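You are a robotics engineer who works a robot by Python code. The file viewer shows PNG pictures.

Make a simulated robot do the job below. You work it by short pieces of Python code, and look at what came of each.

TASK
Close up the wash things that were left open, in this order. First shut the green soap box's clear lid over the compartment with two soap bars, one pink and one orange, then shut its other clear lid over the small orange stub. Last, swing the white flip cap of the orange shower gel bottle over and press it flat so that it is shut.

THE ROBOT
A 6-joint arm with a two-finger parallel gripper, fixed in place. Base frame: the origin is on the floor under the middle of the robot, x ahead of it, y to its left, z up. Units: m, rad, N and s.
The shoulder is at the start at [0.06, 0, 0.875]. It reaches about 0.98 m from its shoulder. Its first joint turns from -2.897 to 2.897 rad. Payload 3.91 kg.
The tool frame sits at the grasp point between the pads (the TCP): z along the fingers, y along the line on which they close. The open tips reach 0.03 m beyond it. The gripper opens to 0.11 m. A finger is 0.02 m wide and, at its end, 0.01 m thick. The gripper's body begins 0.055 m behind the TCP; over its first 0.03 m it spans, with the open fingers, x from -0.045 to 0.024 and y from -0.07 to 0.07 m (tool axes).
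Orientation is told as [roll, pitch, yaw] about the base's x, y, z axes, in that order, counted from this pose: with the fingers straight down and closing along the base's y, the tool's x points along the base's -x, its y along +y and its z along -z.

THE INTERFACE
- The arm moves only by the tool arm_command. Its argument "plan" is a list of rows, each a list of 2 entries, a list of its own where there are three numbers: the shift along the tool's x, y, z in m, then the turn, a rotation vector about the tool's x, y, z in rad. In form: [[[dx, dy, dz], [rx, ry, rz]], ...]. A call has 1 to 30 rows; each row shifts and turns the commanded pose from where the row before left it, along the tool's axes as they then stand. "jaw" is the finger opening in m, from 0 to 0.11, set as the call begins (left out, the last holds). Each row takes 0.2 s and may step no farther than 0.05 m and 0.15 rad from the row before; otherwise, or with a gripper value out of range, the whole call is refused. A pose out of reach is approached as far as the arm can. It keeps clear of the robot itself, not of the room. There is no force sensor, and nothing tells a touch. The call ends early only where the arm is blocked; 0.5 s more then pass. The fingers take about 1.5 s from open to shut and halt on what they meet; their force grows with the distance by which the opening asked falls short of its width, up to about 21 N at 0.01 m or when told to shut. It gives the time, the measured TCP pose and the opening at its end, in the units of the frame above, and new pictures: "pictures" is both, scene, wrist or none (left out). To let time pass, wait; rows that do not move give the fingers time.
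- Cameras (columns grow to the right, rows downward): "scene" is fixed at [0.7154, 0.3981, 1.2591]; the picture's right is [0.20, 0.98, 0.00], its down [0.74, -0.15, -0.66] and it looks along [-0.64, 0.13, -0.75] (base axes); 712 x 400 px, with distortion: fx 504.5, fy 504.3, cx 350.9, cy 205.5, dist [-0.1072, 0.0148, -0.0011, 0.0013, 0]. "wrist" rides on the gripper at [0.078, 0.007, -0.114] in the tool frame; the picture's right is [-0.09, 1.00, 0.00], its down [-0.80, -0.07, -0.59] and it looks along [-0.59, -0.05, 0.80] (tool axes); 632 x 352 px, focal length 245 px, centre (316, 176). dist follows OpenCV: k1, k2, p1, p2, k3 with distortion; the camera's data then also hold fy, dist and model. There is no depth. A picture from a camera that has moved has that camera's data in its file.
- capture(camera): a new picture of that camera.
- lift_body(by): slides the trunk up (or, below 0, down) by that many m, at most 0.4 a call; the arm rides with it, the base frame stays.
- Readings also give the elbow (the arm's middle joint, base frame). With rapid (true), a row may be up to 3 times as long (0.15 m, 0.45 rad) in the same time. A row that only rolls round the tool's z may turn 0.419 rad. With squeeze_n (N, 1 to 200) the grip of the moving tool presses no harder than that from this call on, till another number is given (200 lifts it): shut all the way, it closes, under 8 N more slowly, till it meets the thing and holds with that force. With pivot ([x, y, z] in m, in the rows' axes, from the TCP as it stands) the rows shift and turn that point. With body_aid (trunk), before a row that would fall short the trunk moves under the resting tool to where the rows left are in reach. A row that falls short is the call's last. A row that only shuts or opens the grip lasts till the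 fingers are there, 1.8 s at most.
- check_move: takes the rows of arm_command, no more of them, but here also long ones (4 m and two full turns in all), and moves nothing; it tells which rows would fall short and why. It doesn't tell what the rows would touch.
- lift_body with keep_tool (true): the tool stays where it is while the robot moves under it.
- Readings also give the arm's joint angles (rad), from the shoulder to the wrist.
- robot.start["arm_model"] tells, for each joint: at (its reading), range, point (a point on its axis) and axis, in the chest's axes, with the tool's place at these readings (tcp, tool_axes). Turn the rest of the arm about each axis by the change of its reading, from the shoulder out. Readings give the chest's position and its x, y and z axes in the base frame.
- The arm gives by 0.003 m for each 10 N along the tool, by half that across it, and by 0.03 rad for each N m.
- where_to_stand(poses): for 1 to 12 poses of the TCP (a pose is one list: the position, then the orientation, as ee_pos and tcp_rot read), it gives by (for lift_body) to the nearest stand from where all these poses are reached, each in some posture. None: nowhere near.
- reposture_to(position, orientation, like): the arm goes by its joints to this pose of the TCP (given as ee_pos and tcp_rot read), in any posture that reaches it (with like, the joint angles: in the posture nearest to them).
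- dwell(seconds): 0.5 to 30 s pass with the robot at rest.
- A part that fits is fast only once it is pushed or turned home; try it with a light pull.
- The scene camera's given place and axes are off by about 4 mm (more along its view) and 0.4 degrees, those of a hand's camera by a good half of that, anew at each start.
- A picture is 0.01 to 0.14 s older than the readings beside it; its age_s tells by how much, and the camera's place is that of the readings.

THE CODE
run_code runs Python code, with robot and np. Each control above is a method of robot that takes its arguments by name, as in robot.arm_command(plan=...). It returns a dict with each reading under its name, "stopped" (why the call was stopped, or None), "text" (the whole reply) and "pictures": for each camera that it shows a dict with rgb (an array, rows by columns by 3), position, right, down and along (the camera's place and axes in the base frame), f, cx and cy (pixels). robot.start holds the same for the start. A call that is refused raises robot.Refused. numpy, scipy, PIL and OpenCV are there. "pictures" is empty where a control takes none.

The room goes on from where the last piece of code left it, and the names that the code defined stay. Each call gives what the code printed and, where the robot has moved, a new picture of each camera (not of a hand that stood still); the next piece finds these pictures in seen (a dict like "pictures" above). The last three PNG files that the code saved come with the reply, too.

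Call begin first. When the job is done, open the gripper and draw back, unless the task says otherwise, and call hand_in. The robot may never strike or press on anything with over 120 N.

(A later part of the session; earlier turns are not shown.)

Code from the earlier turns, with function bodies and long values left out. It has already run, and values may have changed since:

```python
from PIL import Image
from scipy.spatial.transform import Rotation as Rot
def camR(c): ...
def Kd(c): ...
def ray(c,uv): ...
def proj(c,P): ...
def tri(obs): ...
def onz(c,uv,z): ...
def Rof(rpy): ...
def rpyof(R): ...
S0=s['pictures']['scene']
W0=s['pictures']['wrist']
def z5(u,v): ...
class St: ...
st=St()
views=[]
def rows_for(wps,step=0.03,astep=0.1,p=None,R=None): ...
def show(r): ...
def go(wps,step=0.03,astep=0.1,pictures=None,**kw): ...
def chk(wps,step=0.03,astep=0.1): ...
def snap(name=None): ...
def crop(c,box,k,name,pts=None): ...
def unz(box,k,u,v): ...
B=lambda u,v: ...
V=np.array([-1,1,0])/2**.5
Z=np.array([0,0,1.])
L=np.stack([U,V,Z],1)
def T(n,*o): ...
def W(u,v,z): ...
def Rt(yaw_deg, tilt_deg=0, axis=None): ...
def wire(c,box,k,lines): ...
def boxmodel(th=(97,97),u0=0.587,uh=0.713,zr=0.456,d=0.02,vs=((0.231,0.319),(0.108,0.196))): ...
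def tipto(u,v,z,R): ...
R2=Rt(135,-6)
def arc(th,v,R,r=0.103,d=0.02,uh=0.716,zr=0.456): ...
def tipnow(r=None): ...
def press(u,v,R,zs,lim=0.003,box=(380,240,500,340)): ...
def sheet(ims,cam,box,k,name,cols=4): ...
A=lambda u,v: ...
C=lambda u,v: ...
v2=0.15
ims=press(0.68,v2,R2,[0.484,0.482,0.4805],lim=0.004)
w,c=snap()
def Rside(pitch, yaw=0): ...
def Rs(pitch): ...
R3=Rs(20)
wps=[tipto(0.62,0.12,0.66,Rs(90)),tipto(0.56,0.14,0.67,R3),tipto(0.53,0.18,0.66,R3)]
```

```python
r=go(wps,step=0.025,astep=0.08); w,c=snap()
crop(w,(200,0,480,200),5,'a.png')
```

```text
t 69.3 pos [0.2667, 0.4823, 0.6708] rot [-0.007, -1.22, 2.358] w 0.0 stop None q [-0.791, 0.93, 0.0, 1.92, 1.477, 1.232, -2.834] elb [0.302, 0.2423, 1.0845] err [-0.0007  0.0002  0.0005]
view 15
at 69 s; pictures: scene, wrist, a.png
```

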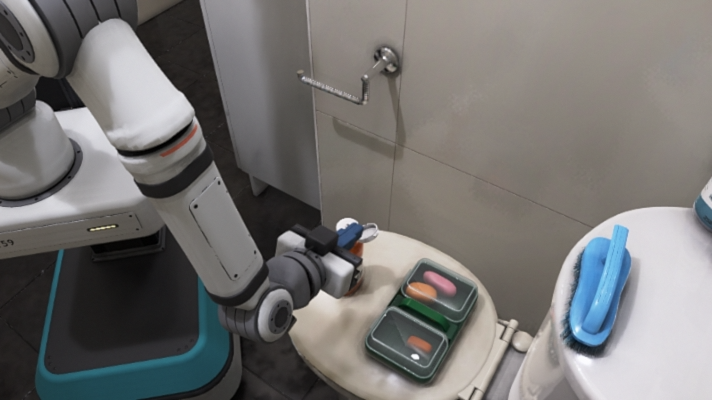

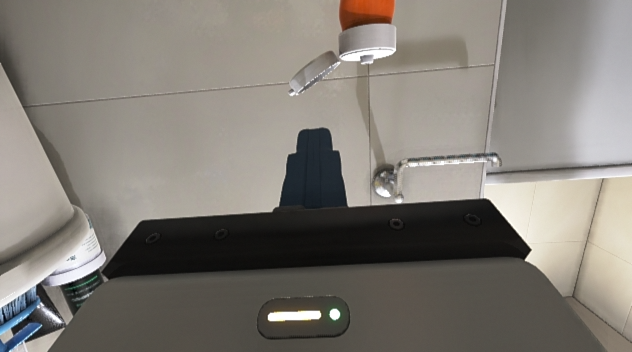

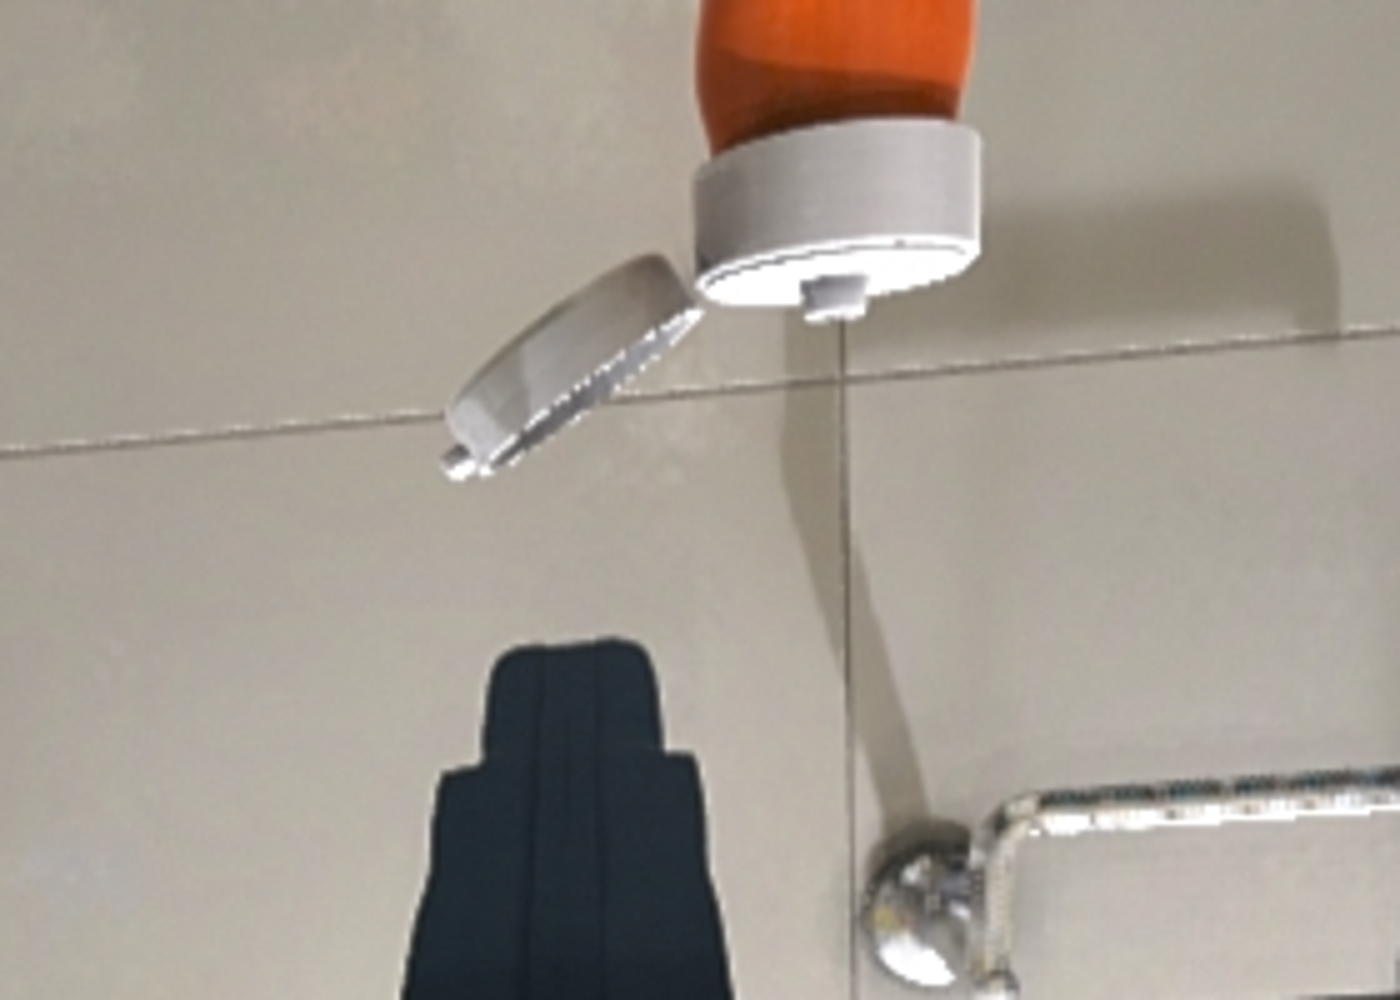

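```python
def onv(c,uv,v):
    o,d=ray(c,uv); return (o+d*(v-o@V)/(d@V))@L
w15=views[15][0]
A=lambda u,v:(w15,unz((200,0),5,u,v))
for n,p in dict(hinge=(698,300),tab=(445,465),rimtip=(483,474),topfar=(447,410),topnear=(660,255),collarfront=(980,250),collarfrontlow=(980,130),collarbacklow=(695,180),noz=(835,318),neckL=(697,60),neckR=(975,20)).items():
    print(n,onv(*A(*p),0.212))
T('noz',A(835,316),(views[2][0],(316,101.3)),(views[0][0],unz((300,0),6,42,8)),(W0,(363.3,185.3)))
T('tab',A(450,468),(views[2][0],(322.5,168.5)),(views[1][0],unz((230,30),6,498,160)))
T('hinge',A(698,300),(views[2][0],(318,121.5)))
for n,uv in dict(l=(294,97),r=(338.5,96),).items(): print(n,onz(views[2][0],uv,0.6)@L)
print('fingertip',proj(w15,np.array(r['ee_pos'])+0.03*Rof(r['tcp_rot'])[:,2]), [ (onv(*A(*p),0.178)) for p in [(490,660),(655,650),(575,643)]], tipnow())
```

```text
hinge [0.5101 0.212  0.607 ]
tab [0.5489 0.212  0.6263]
rimtip [0.5433 0.212  0.628 ]
topfar [0.5477 0.212  0.6186]
topnear [0.5151 0.212  0.6007]
collarfront [0.4703 0.212  0.604 ]
collarfrontlow [0.4705 0.212  0.5891]
collarbacklow [0.5097 0.212  0.5917]
noz [0.4907 0.212  0.6111]
neckL [0.5086 0.212  0.5772]
neckR [0.4713 0.212  0.5759]
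noz [0.1956 0.4961 0.6102] uvz [0.4891 0.2125 0.6102] [0.0016 0.0017 0.0006 0.0009]
tab [0.2372 0.537  0.6262] uvz [0.5474 0.212  0.6262] [0.0009 0.001  0.0003]
hinge [0.2102 0.5096 0.6066] uvz [0.509  0.2117 0.6066] [0.0012 0.0012]
l [0.4857 0.1922 0.6   ]
r [0.4884 0.2314 0.6   ]
fingertip [[316.4788 142.8293]] [array([0.5412, 0.178 , 0.652 ]), array([0.52  , 0.178 , 0.6523]), array([0.5301, 0.178 , 0.6507])] [0.5298 0.1806 0.6605]
at 69 s; pictures: none, as the robot has not moved
```

```python
R4=Rs(10); vb=0.214; H=np.array([0.5095,0.606])
def caparc(phi,rc,gap=0.0):
    t=np.radians(phi); e=np.array([-np.cos(t),np.sin(t)]); n=np.array([np.sin(t),np.cos(t)])
    c=H+rc*e+(0.009+gap+0.0105*(abs(n[0])+abs(n[1])))*n
    return tipto(c[0],vb,c[1],R4)
wps=[tipto(0.555,0.16,0.65,R4),tipto(0.556,0.16,0.592,R4),tipto(0.555,vb,0.592,R4)]
chk(wps+[caparc(p,0.03) for p in (148,120,90,60,30,5)])
print([ (caparc(p,0.033)[0]+0.03*R4[:,2])@L for p in (148,120,90,60,30,5)])
```

```text
would fall short: row 12 (row 12: joint 6 at its end (1 is at the shoulder); short by 0.011 m and 0.017 rad; another posture of the arm reaches the last pose; with body_aid the robot looks for a place from which the rows are in reach)
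[array([0.5499, 0.214 , 0.6036]), array([0.5462, 0.214 , 0.6229]), array([0.529, 0.214, 0.639]), array([0.5132, 0.214 , 0.6463]), array([0.4926, 0.214 , 0.6427]), array([0.4784, 0.214 , 0.6292])]
at 69 s; pictures: scene, wrist
```

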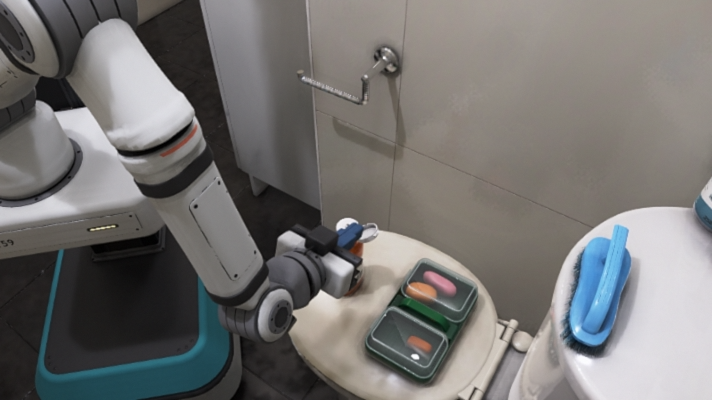

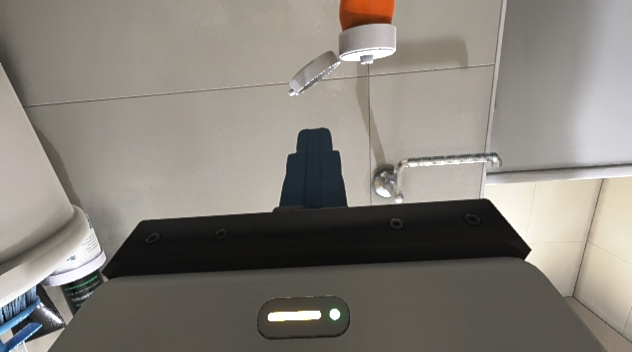

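```python
r=robot.lift_body(by=-0.13,keep_tool=True); print(r['text'])
st.p=np.array(r['ee_pos']); st.R=Rof(r['tcp_rot']); st.last=r
chk(wps+[caparc(p,0.03) for p in (148,120,90,60,30,5)])
```

```text
clock: 71.9
ee_pos: [0.2668, 0.4827, 0.6711]
tcp_rot: [-0.003, -1.22, 2.357]
grip_width: 0.0
joint angles: [-0.791, 0.642, 0.0, 1.979, 1.4, 1.264, -2.595]
elbow: [0.2479, 0.1926, 1.0418]
trunk travel left (down, up): [-0.17, 0.44]
chest position: [0.0007, -0.0001, 0.7454]
chest axes: [[1.0, 0.0, 0.0], [0.0, 1.0, 0.0], [0.0, 0.0, 1.0]]
every row is in reach
at 72 s; pictures: scene, wrist
```

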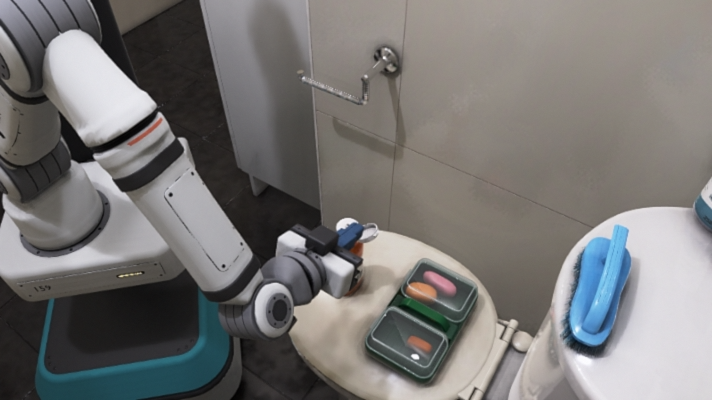

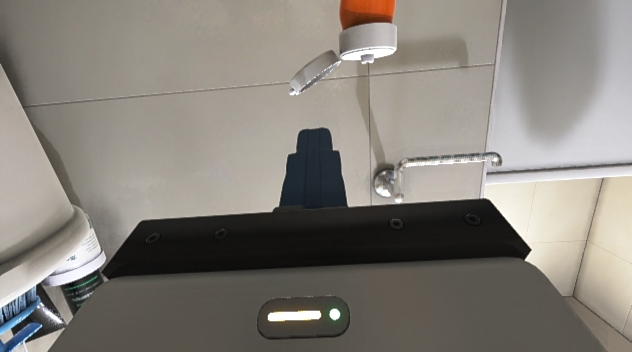

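```python
r=go(wps,step=0.012); w,c=snap()
def capmodel(phi):
    t=np.radians(phi); e=np.array([-np.cos(t),np.sin(t)]); n=np.array([np.sin(t),np.cos(t)])
    a=np.linspace(0,2*np.pi,33); ls=[]
    for z in (0.5895,0.6045): ls.append([W(0.4897+0.02*np.cos(x),0.212+0.02*np.sin(x),z) for x in a])
    for d in (0,0.009):
        ls.append([W((H+(0.02+0.02*np.cos(x))*e+d*n)[0],0.212+0.02*np.sin(x),(H+(0.02+0.02*np.cos(x))*e+d*n)[1]) for x in a])
    return ls
Image.fromarray(wire(w,(220,0,480,210),5,capmodel(148))[::-1,::-1].copy()).save('a.png')
crop(c,(310,200,410,310),8,'b.png'); print(tipnow())
```

```text
t 75.1 pos [0.2617, 0.5233, 0.5964] rot [0.0, -1.398, 2.356] w 0.0 stop None q [-0.834, 0.909, 0.0, 1.848, 1.553, 1.393, -2.754] elb [0.2864, 0.2533, 0.9591] err [-0.0003  0.0004 -0.0008]
view 16
[0.5551 0.2145 0.5912]
at 75 s; pictures: scene, wrist, a.png, b.png
```

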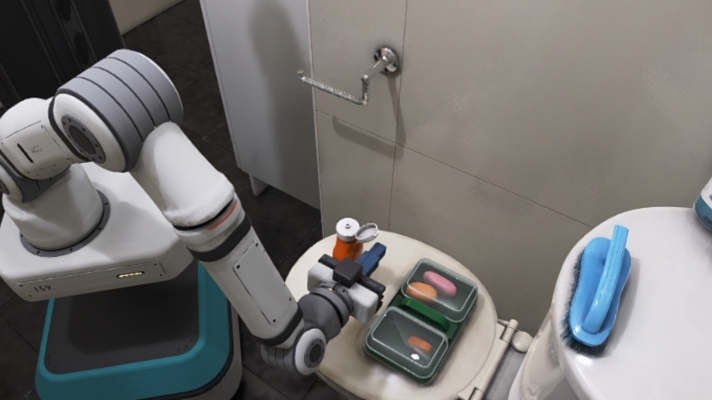

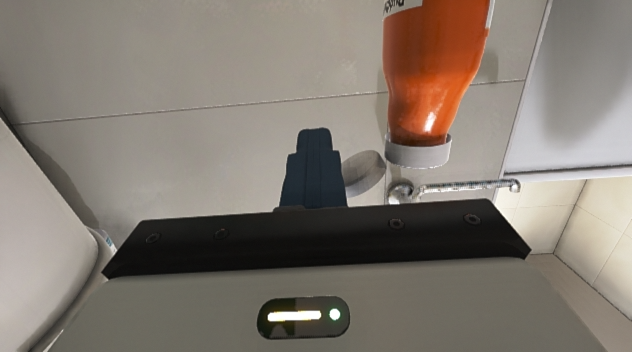

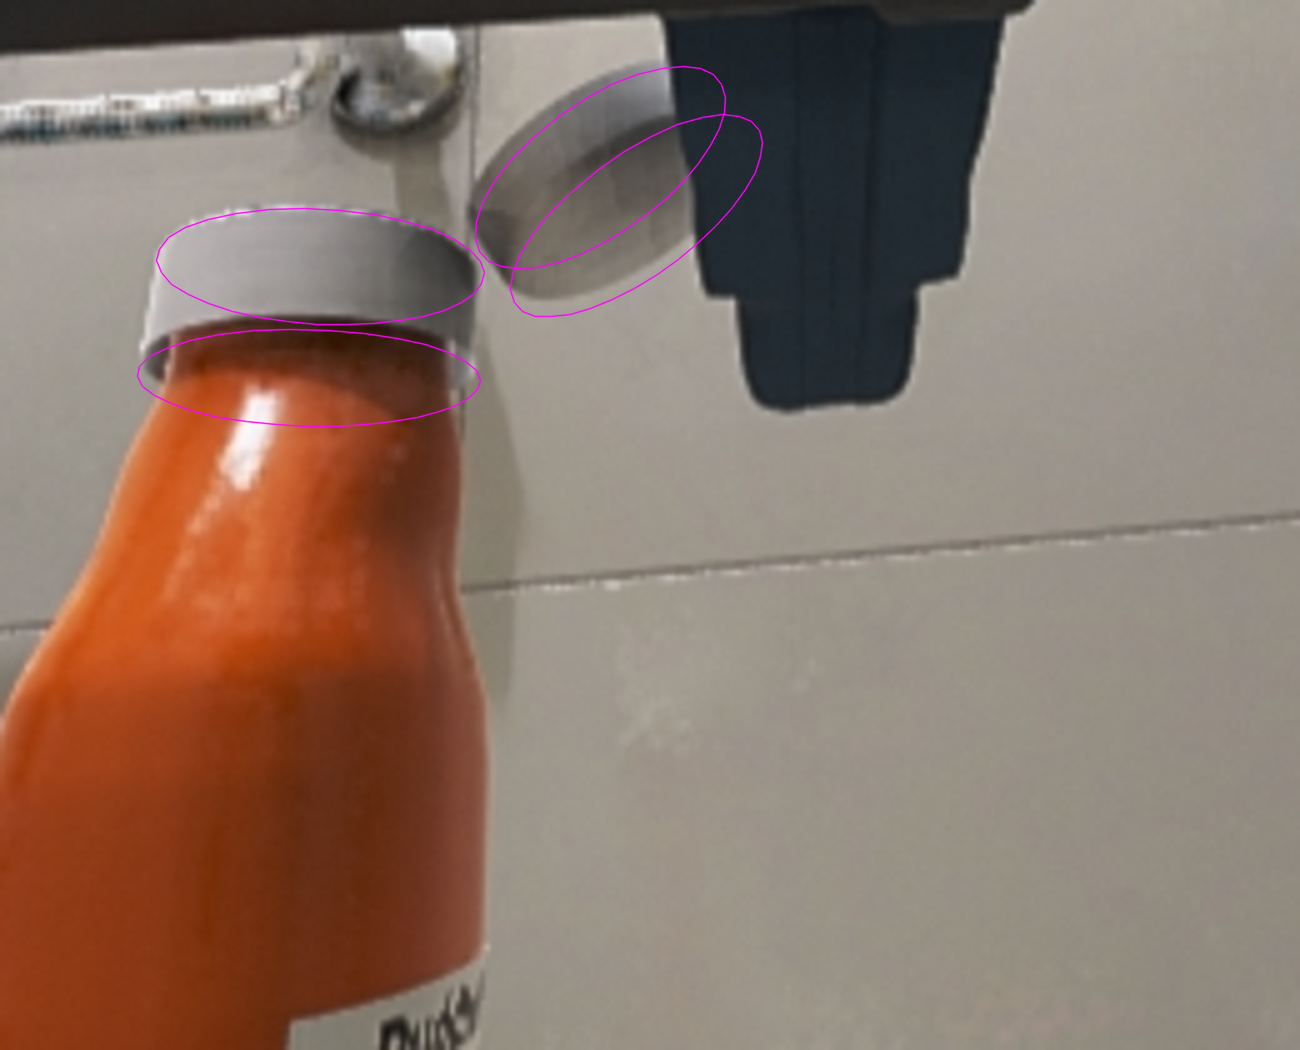

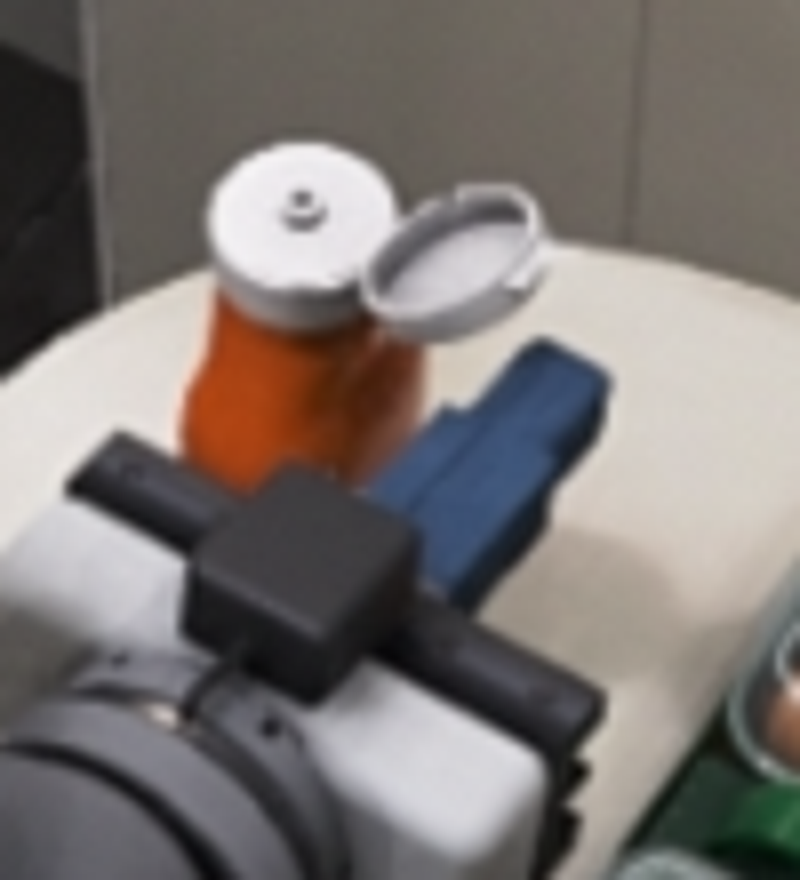

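```python
def swing(seq,name='a.png'):
    t=[]
    for phi,rc in seq:
        r=go([caparc(phi,rc)],step=0.002,pictures='both')
        p=r['pictures']
        a=wire(p['wrist'],(270,60,470,210),3,capmodel(phi))[::-1,::-1]
        b=wire(p['scene'],(320,200,395,275),6,capmodel(phi)[:1])
        t.append(np.hstack([a,b]))
    Image.fromarray(np.vstack(t)).save(name)
swing([(146,0.034),(133,0.032),(120,0.030)])
```

```text
t 76.9 pos [0.2578, 0.5189, 0.6103] rot [0.0, -1.398, 2.356] w 0.0 stop None q [-0.833, 0.874, 0.0, 1.874, 1.548, 1.395, -2.742] elb [0.2792, 0.2442, 0.9739] err [-0.0013 -0.0011 -0.0004]
t 78.2 pos [0.2581, 0.518, 0.6179] rot [-0.002, -1.398, 2.356] w 0.0 stop None q [-0.836, 0.855, 0.0, 1.885, 1.55, 1.393, -2.733] elb [0.281, 0.2448, 0.9778] err [ 0.0005 -0.0005 -0.0005]
t 79.4 pos [0.254, 0.515, 0.6244] rot [-0.002, -1.398, 2.356] w 0.0 stop None q [-0.838, 0.834, 0.0, 1.904, 1.552, 1.393, -2.731] elb [0.2758, 0.2377, 0.9859] err [-0.0007 -0.0006 -0.0011]
at 79 s; pictures: scene, wrist, a.png
```

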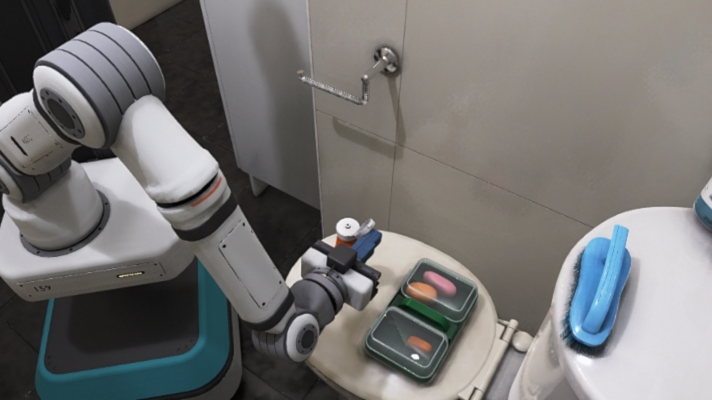

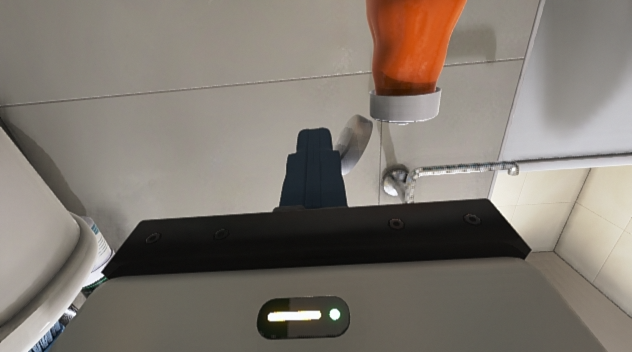

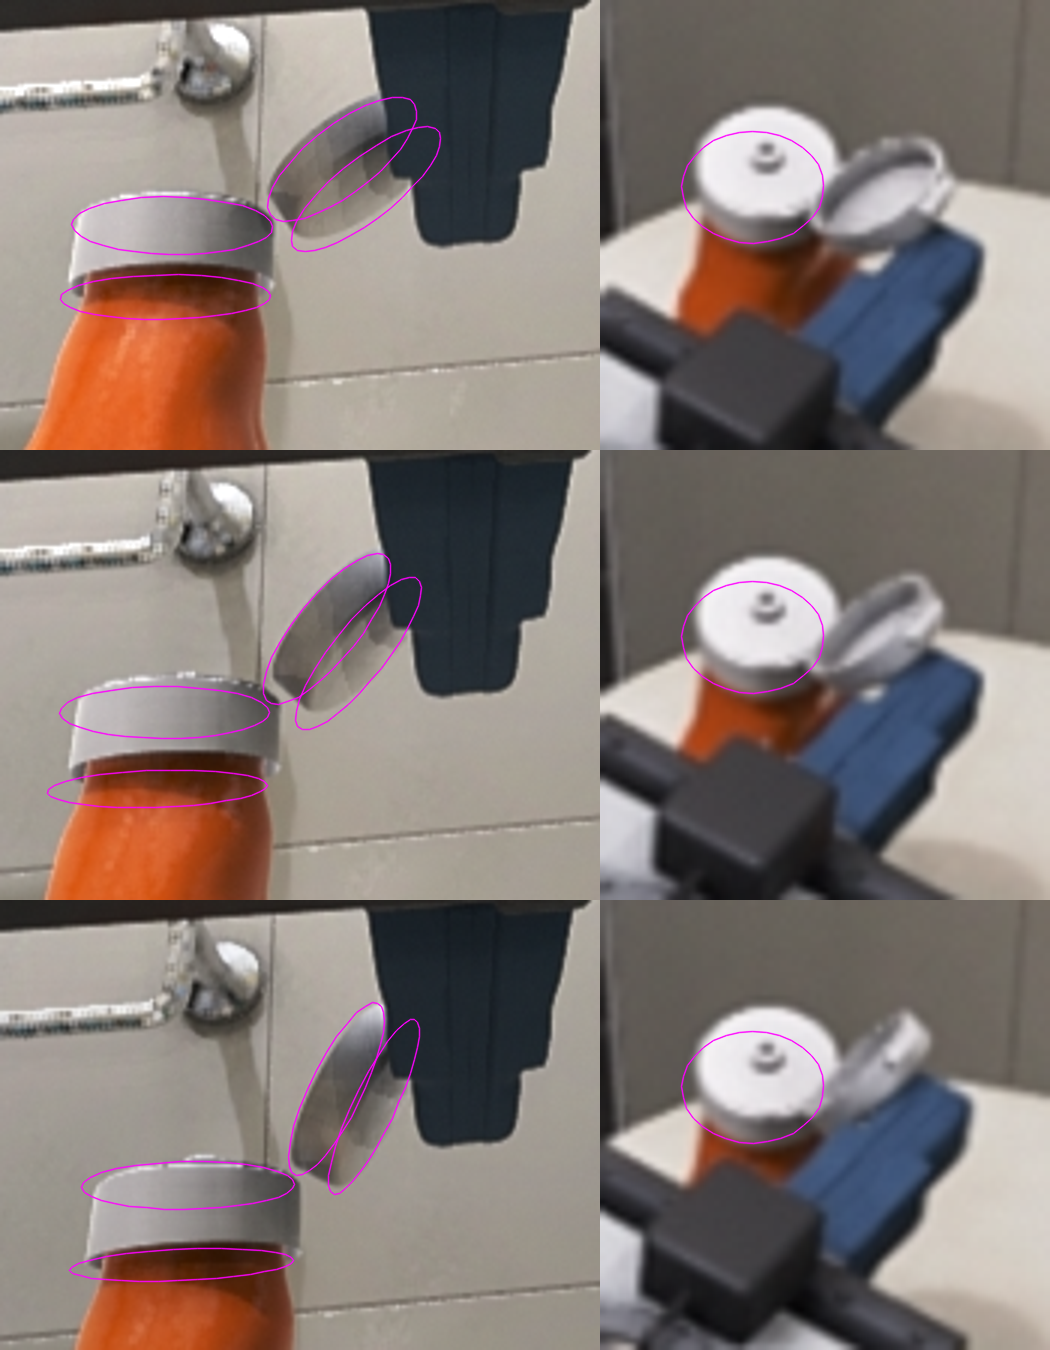

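```python
swing([(105,0.030),(90,0.032),(75,0.035)])
```

```text
t 80.9 pos [0.2496, 0.5109, 0.6334] rot [-0.002, -1.398, 2.356] w 0.0 stop None q [-0.836, 0.81, 0.0, 1.927, 1.55, 1.393, -2.731] elb [0.2722, 0.2333, 0.9943] err [-0.0007 -0.0002 -0.0011]
t 82.5 pos [0.2436, 0.5038, 0.6413] rot [-0.002, -1.398, 2.356] w 0.0 stop None q [-0.836, 0.778, 0.0, 1.963, 1.552, 1.393, -2.737] elb [0.2673, 0.2295, 1.0052] err [-0.     -0.0007 -0.0019]
t 84.0 pos [0.2369, 0.4998, 0.6479] rot [-0.002, -1.398, 2.356] w 0.0 stop None q [-0.838, 0.756, 0.0, 1.99, 1.555, 1.391, -2.74] elb [0.2614, 0.2241, 1.0113] err [-0.0015  0.0006 -0.0028]
at 84 s; pictures: scene, wrist, a.png
```

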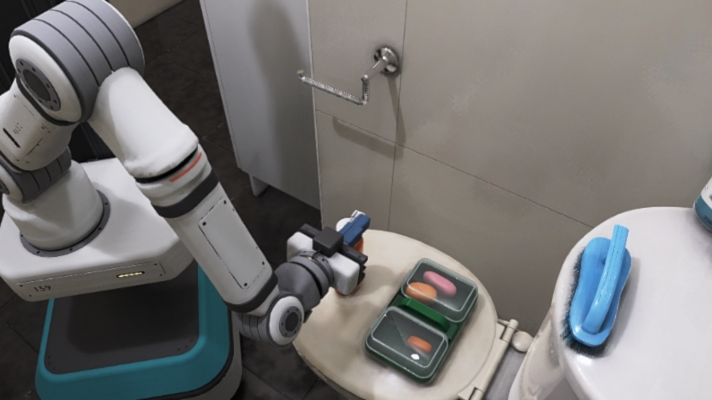

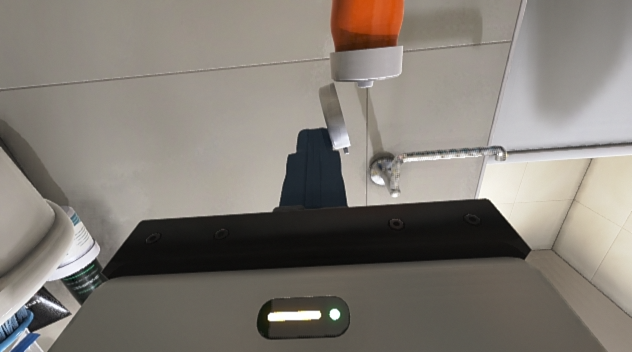

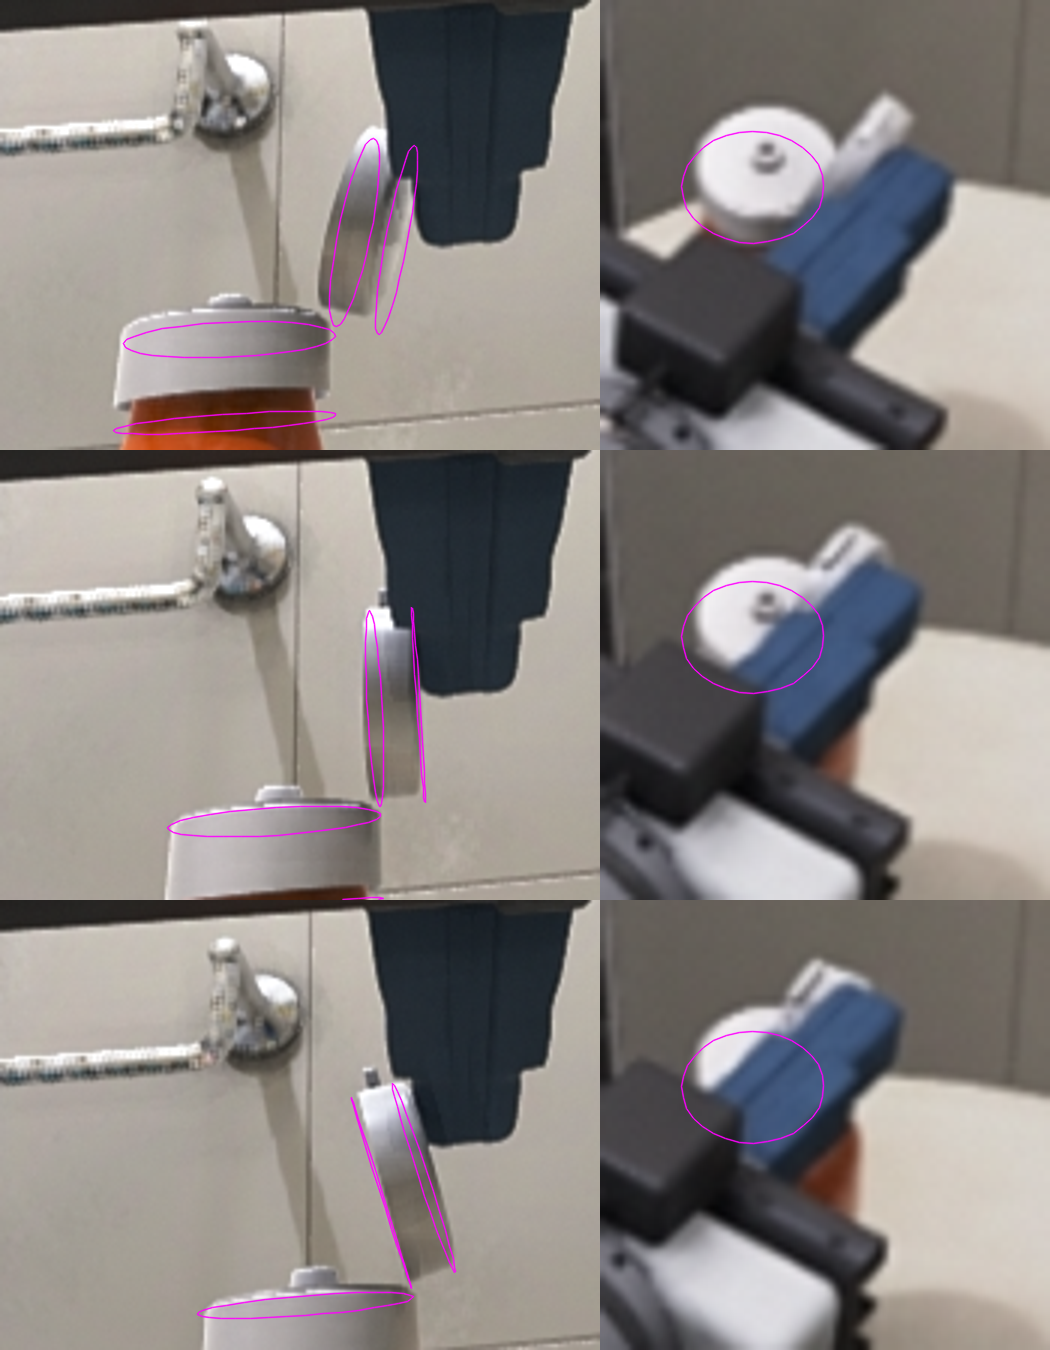

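```python
r=go([caparc(62,0.033)],step=0.002)
swing([(48,0.031),(32,0.028),(16,0.024)])
```

```text
t 85.0 pos [0.2326, 0.495, 0.65] rot [-0.003, -1.399, 2.358] w 0.0 stop None q [-0.84, 0.744, 0.0, 2.014, 1.557, 1.391, -2.752] elb [0.2591, 0.2208, 1.0147] err [-0.0008  0.0008 -0.0012]
t 86.4 pos [0.2273, 0.4882, 0.6497] rot [-0.003, -1.399, 2.358] w 0.0 stop None q [-0.84, 0.735, 0.0, 2.039, 1.56, 1.391, -2.77] elb [0.2587, 0.222, 1.0167] err [-0.0004 -0.0004 -0.0005]
t 87.7 pos [0.2215, 0.4832, 0.6438] rot [0.001, -1.401, 2.354] w 0.0 stop None q [-0.84, 0.737, 0.0, 2.063, 1.566, 1.391, -2.794] elb [0.2587, 0.222, 1.0167] err [-0.0003  0.0005 -0.0021]
t 89.2 pos [0.2169, 0.4781, 0.6378] rot [0.001, -1.401, 2.354] w 0.0 stop None q [-0.841, 0.745, 0.0, 2.084, 1.573, 1.391, -2.824] elb [0.2592, 0.2205, 1.014] err [-0.0009 -0.0006 -0.0012]
at 89 s; pictures: scene, wrist, a.png
```

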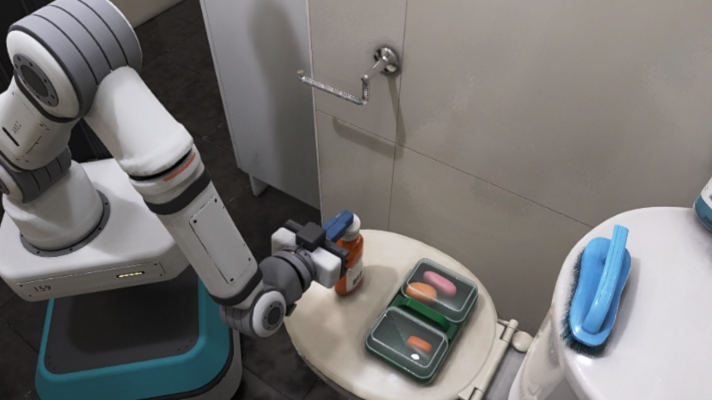

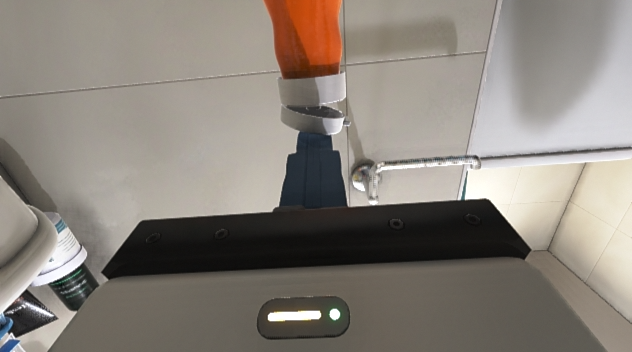

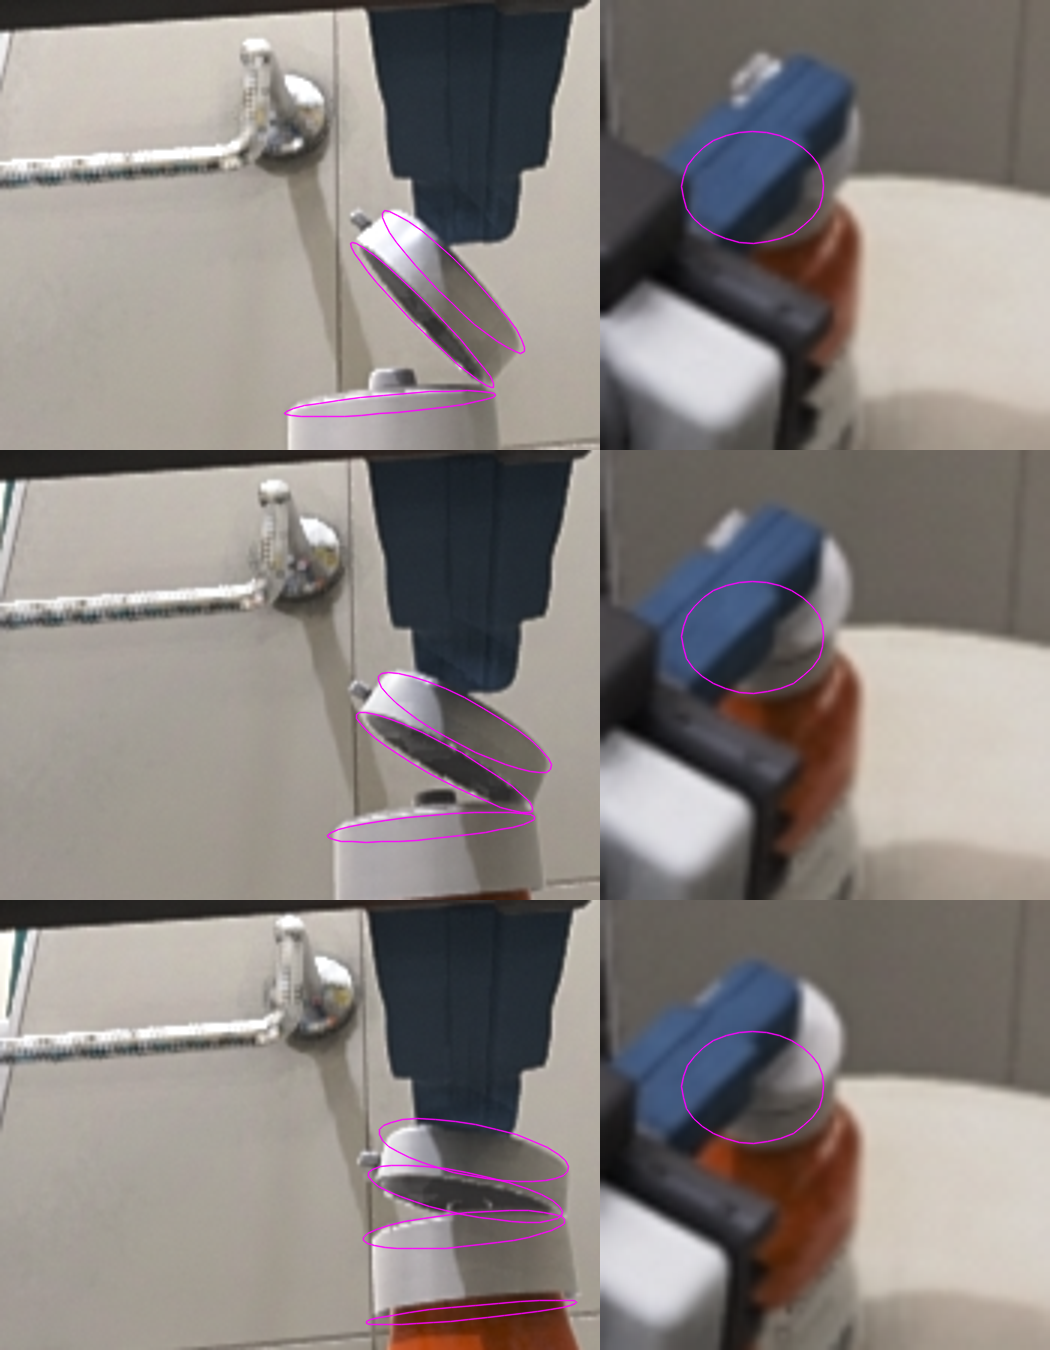

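```python
r=go([tipto(0.4905,vb,0.632,R4)],step=0.002)
ims=press(0.4895,vb,R4,[0.630,0.628,0.626,0.624,0.622,0.620],lim=0.004)
def sheetw(ims,name,box=(265,55,365,165),k=5,cols=3):
    sheet([{'w':{'rgb':i['wrist']['rgb'][box[1]:box[3],box[0]:box[2]][::-1,::-1]}} for i in ims],'w',(0,0,box[2]-box[0],box[3]-box[1]),k,name,cols)
sheetw(ims,'a.png')
```

```text
t 90.0 pos [0.2173, 0.4779, 0.6348] rot [0.001, -1.401, 2.356] w 0.0 stop None q [-0.841, 0.75, 0.0, 2.086, 1.573, 1.391, -2.831] elb [0.261, 0.2236, 1.015] err [ 0.0009  0.0006 -0.0024]
0.63 [0.4893 0.2136 0.6283] -0.0017 [0.0, -1.401, 2.358] None
0.628 [0.4913 0.2126 0.6264] -0.0016 [0.0, -1.401, 2.358] None
0.626 [0.4904 0.2134 0.6262] 0.0002 [-0.008, -1.403, 2.365] None
0.624 [0.4902 0.2141 0.6245] 0.0005 [-0.017, -1.408, 2.371] None
0.622 [0.492  0.2129 0.6253] 0.0033 [-0.024, -1.414, 2.381] None
at 93 s; pictures: scene, wrist, a.png
```

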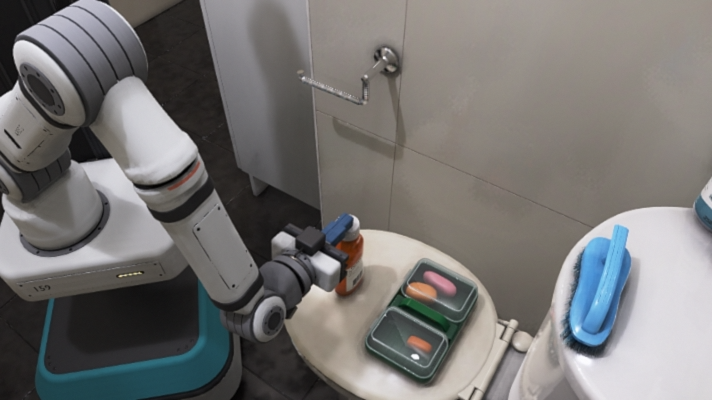

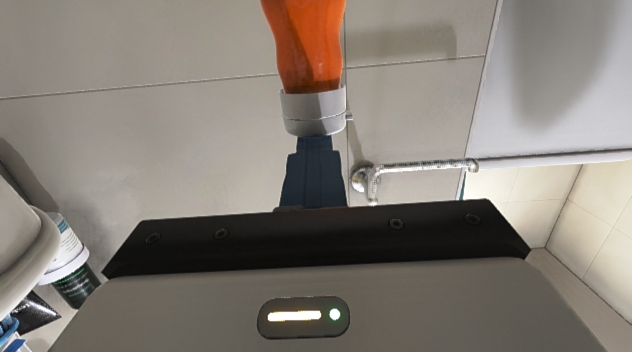

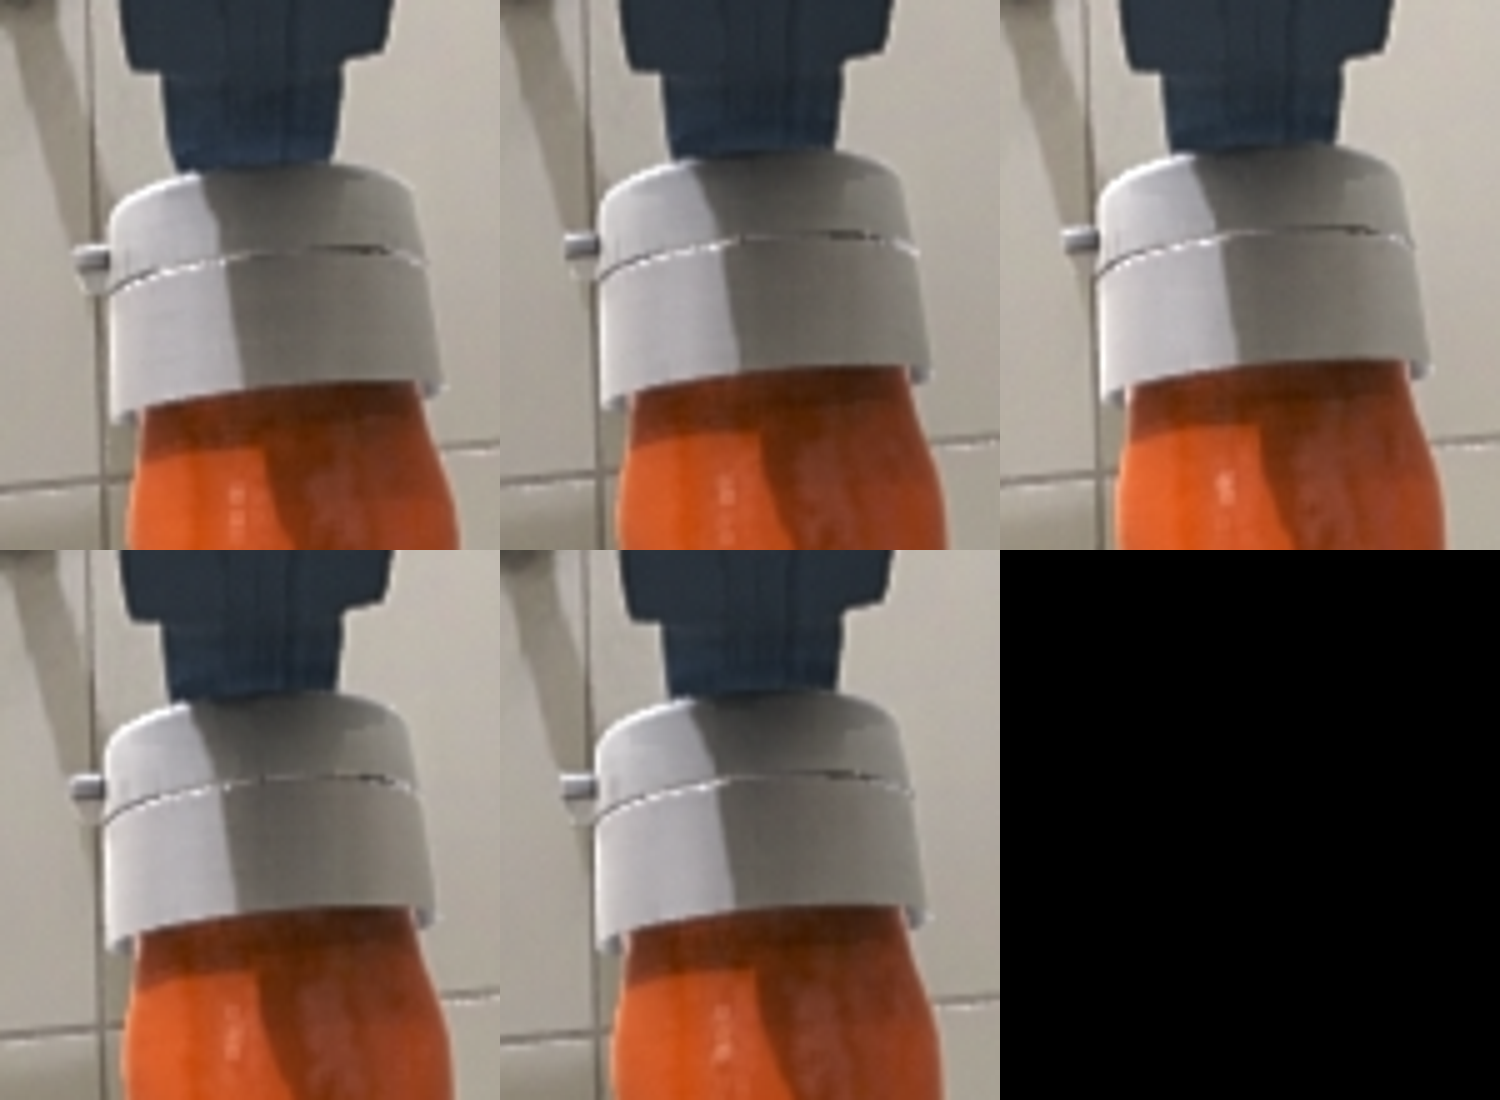

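```python
ims=press(0.4895,vb,R4,[0.620,0.618,0.616],lim=0.008)
r=go([tipto(0.4895,vb,0.628,R4)],step=0.003)
r=go([tipto(0.4895,vb,0.66,R4)],step=0.006)
robot.dwell(seconds=2)
r=go([tipto(0.4895,vb+0.03,0.658,R4)],step=0.01,pictures='both')
sheetw(ims,'a.png')
w,c=snap()
x=w['rgb'][0:130,250:380][::-1,::-1]
Image.fromarray(x.copy()).resize((1040,1040),Image.BICUBIC).save('b.png')
```

```text
0.62 [0.4924 0.2127 0.6252] 0.0052 [-0.032, -1.42, 2.389] None
0.618 [0.492  0.2126 0.6252] 0.0072 [-0.045, -1.428, 2.398] None
0.616 [0.4892 0.2134 0.6263] 0.0103 [-0.065, -1.435, 2.422] None
t 95.7 pos [0.2169, 0.4766, 0.6329] rot [0.0, -1.4, 2.356] w 0.0 stop None q [-0.838, 0.756, 0.0, 2.087, 1.573, 1.391, -2.838] elb [0.2634, 0.2234, 1.0104] err [ 0.0012  0.     -0.0003]
t 97.3 pos [0.2155, 0.4764, 0.6647] rot [-0.002, -1.4, 2.357] w 0.0 stop None q [-0.843, 0.681, 0.0, 2.098, 1.564, 1.389, -2.775] elb [0.2499, 0.2102, 1.0321] err [-0.0002 -0.0002 -0.0005]
t 100.4 pos [0.1951, 0.4987, 0.6632] rot [0.001, -1.4, 2.356] w 0.0 stop None q [-0.909, 0.689, 0.0, 2.089, 1.625, 1.367, -2.773] elb [0.2317, 0.2244, 1.0289] err [ 0.0006  0.0009 -0.    ]
view 17
at 100 s; pictures: scene, wrist, a.png, b.png
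```

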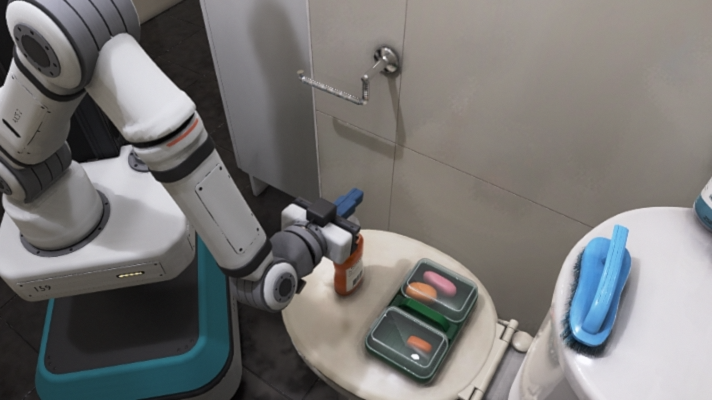

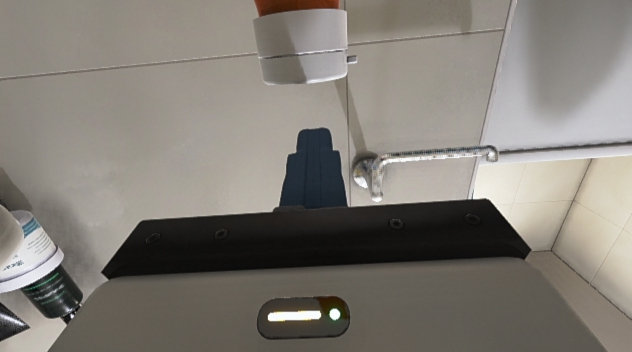

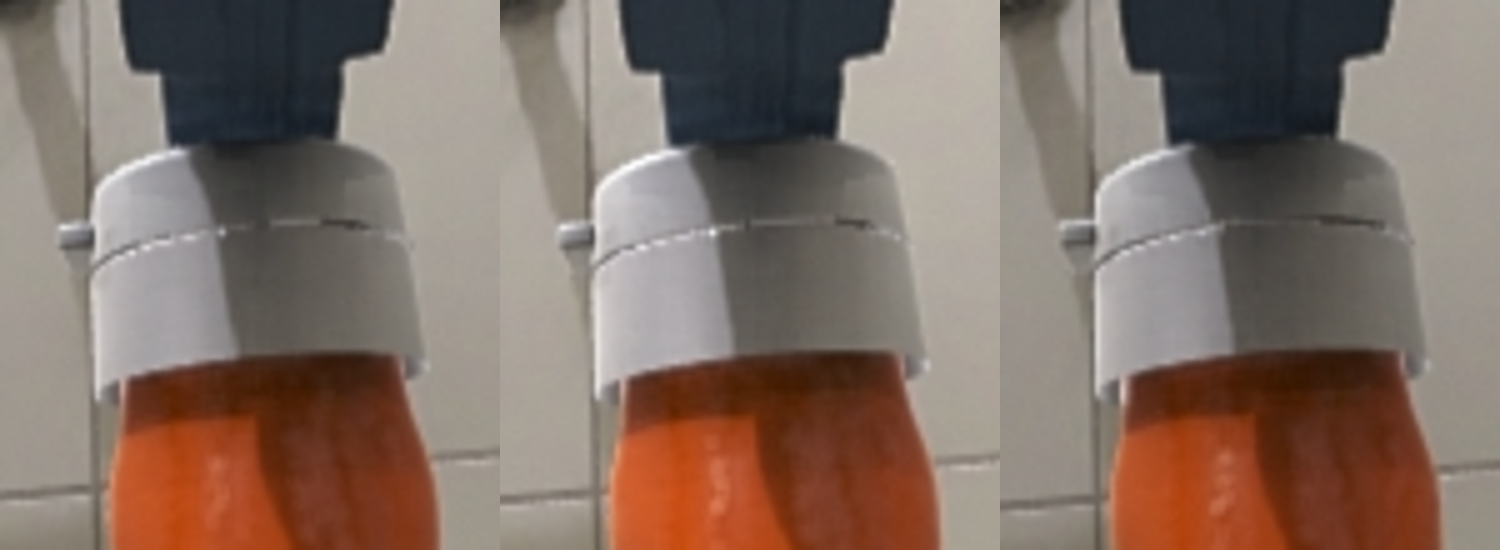

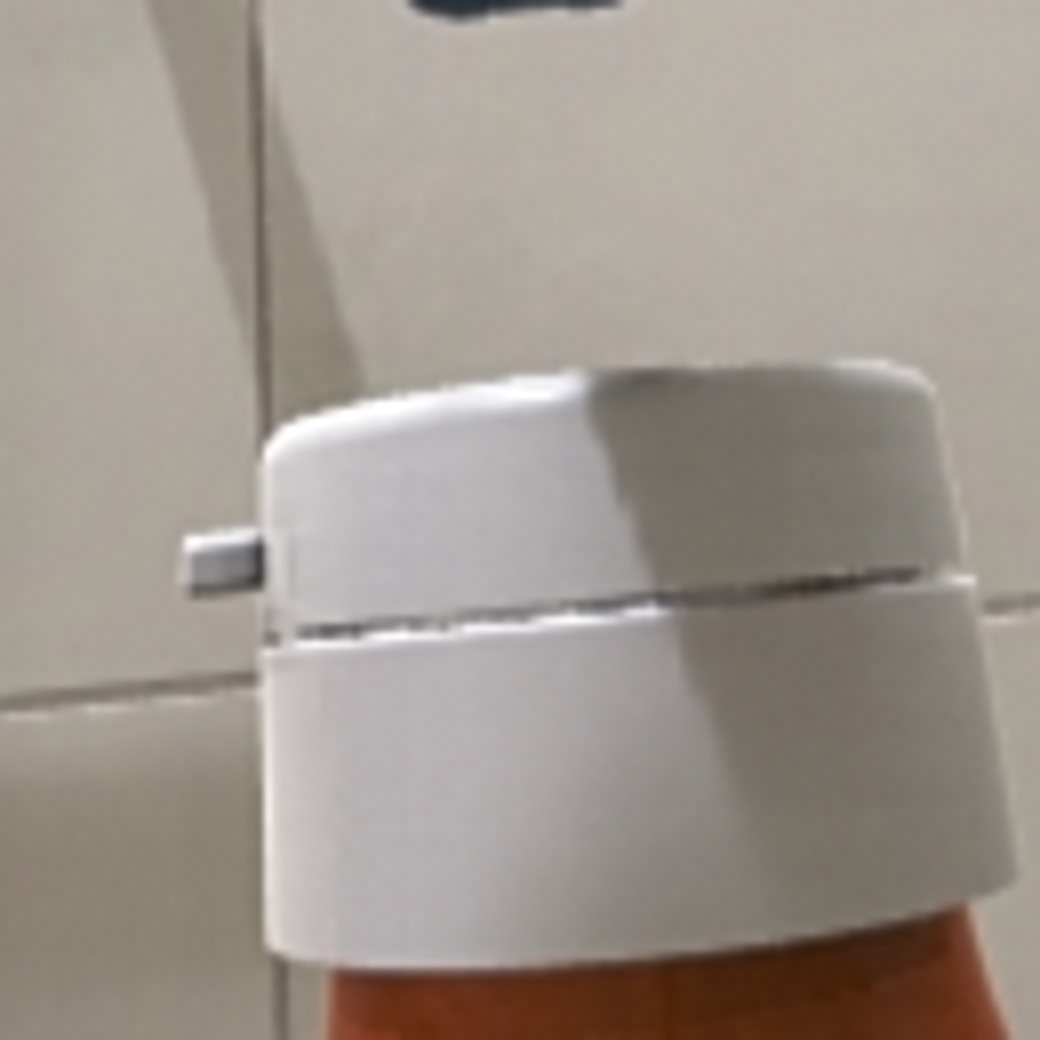

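```python
wps=[tipto(0.50,0.12,0.67,R4),tipto(0.565,0.06,0.60,Rs(45)),tipto(0.565,0.06,0.52,Rs(45))]
chk(wps)
r=go(wps,step=0.02,astep=0.08); w,c=snap()
Image.fromarray(w['rgb'][0:150,100:420][::-1,::-1].copy()).resize((1600,750),Image.BICUBIC).save('a.png')
wps=[tipto(0.55,0.02,0.62,Rs(45)),tipto(0.52,-0.02,0.75,Rs(70))]
chk(wps)
r=go(wps,step=0.025,astep=0.08)
r=go([(st.p,None)],jaw=0.11); r=robot.dwell(seconds=3); print(r['grip_width'])
w,c=snap()
a=np.hstack([S0['rgb'][200:400,310:520],c['rgb'][200:400,310:520]])
Image.fromarray(a).resize((1680,800),Image.BICUBIC).save('b.png')
```

```text
every row is in reach
t 104.7 pos [0.3725, 0.4255, 0.5387] rot [0.005, -0.79, 2.351] w 0.0 stop None q [-0.663, 0.817, 0.0, 1.833, 1.045, 0.953, -2.524] elb [0.3063, 0.1922, 0.9903] err [ 0.0004 -0.0014 -0.0025]
view 18
every row is in reach
t 107.3 pos [0.3884, 0.3463, 0.7775] rot [-0.003, -0.353, 2.353] w 0.0 stop None q [-0.665, 0.264, 0.0, 1.829, 0.393, 1.121, -1.871] elb [0.1675, 0.0859, 1.1221] err [-0.0007  0.     -0.0007]
t 109.0 pos [0.3889, 0.3467, 0.7779] rot [-0.004, -0.356, 2.356] w 0.1099 stop None q [-0.665, 0.265, 0.0, 1.826, 0.391, 1.124, -1.874] elb [0.17, 0.0856, 1.1213] err [-0.0002  0.0004 -0.0003]
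0.1099
view 19
at 112 s; pictures: scene, wrist, a.png, b.png
```

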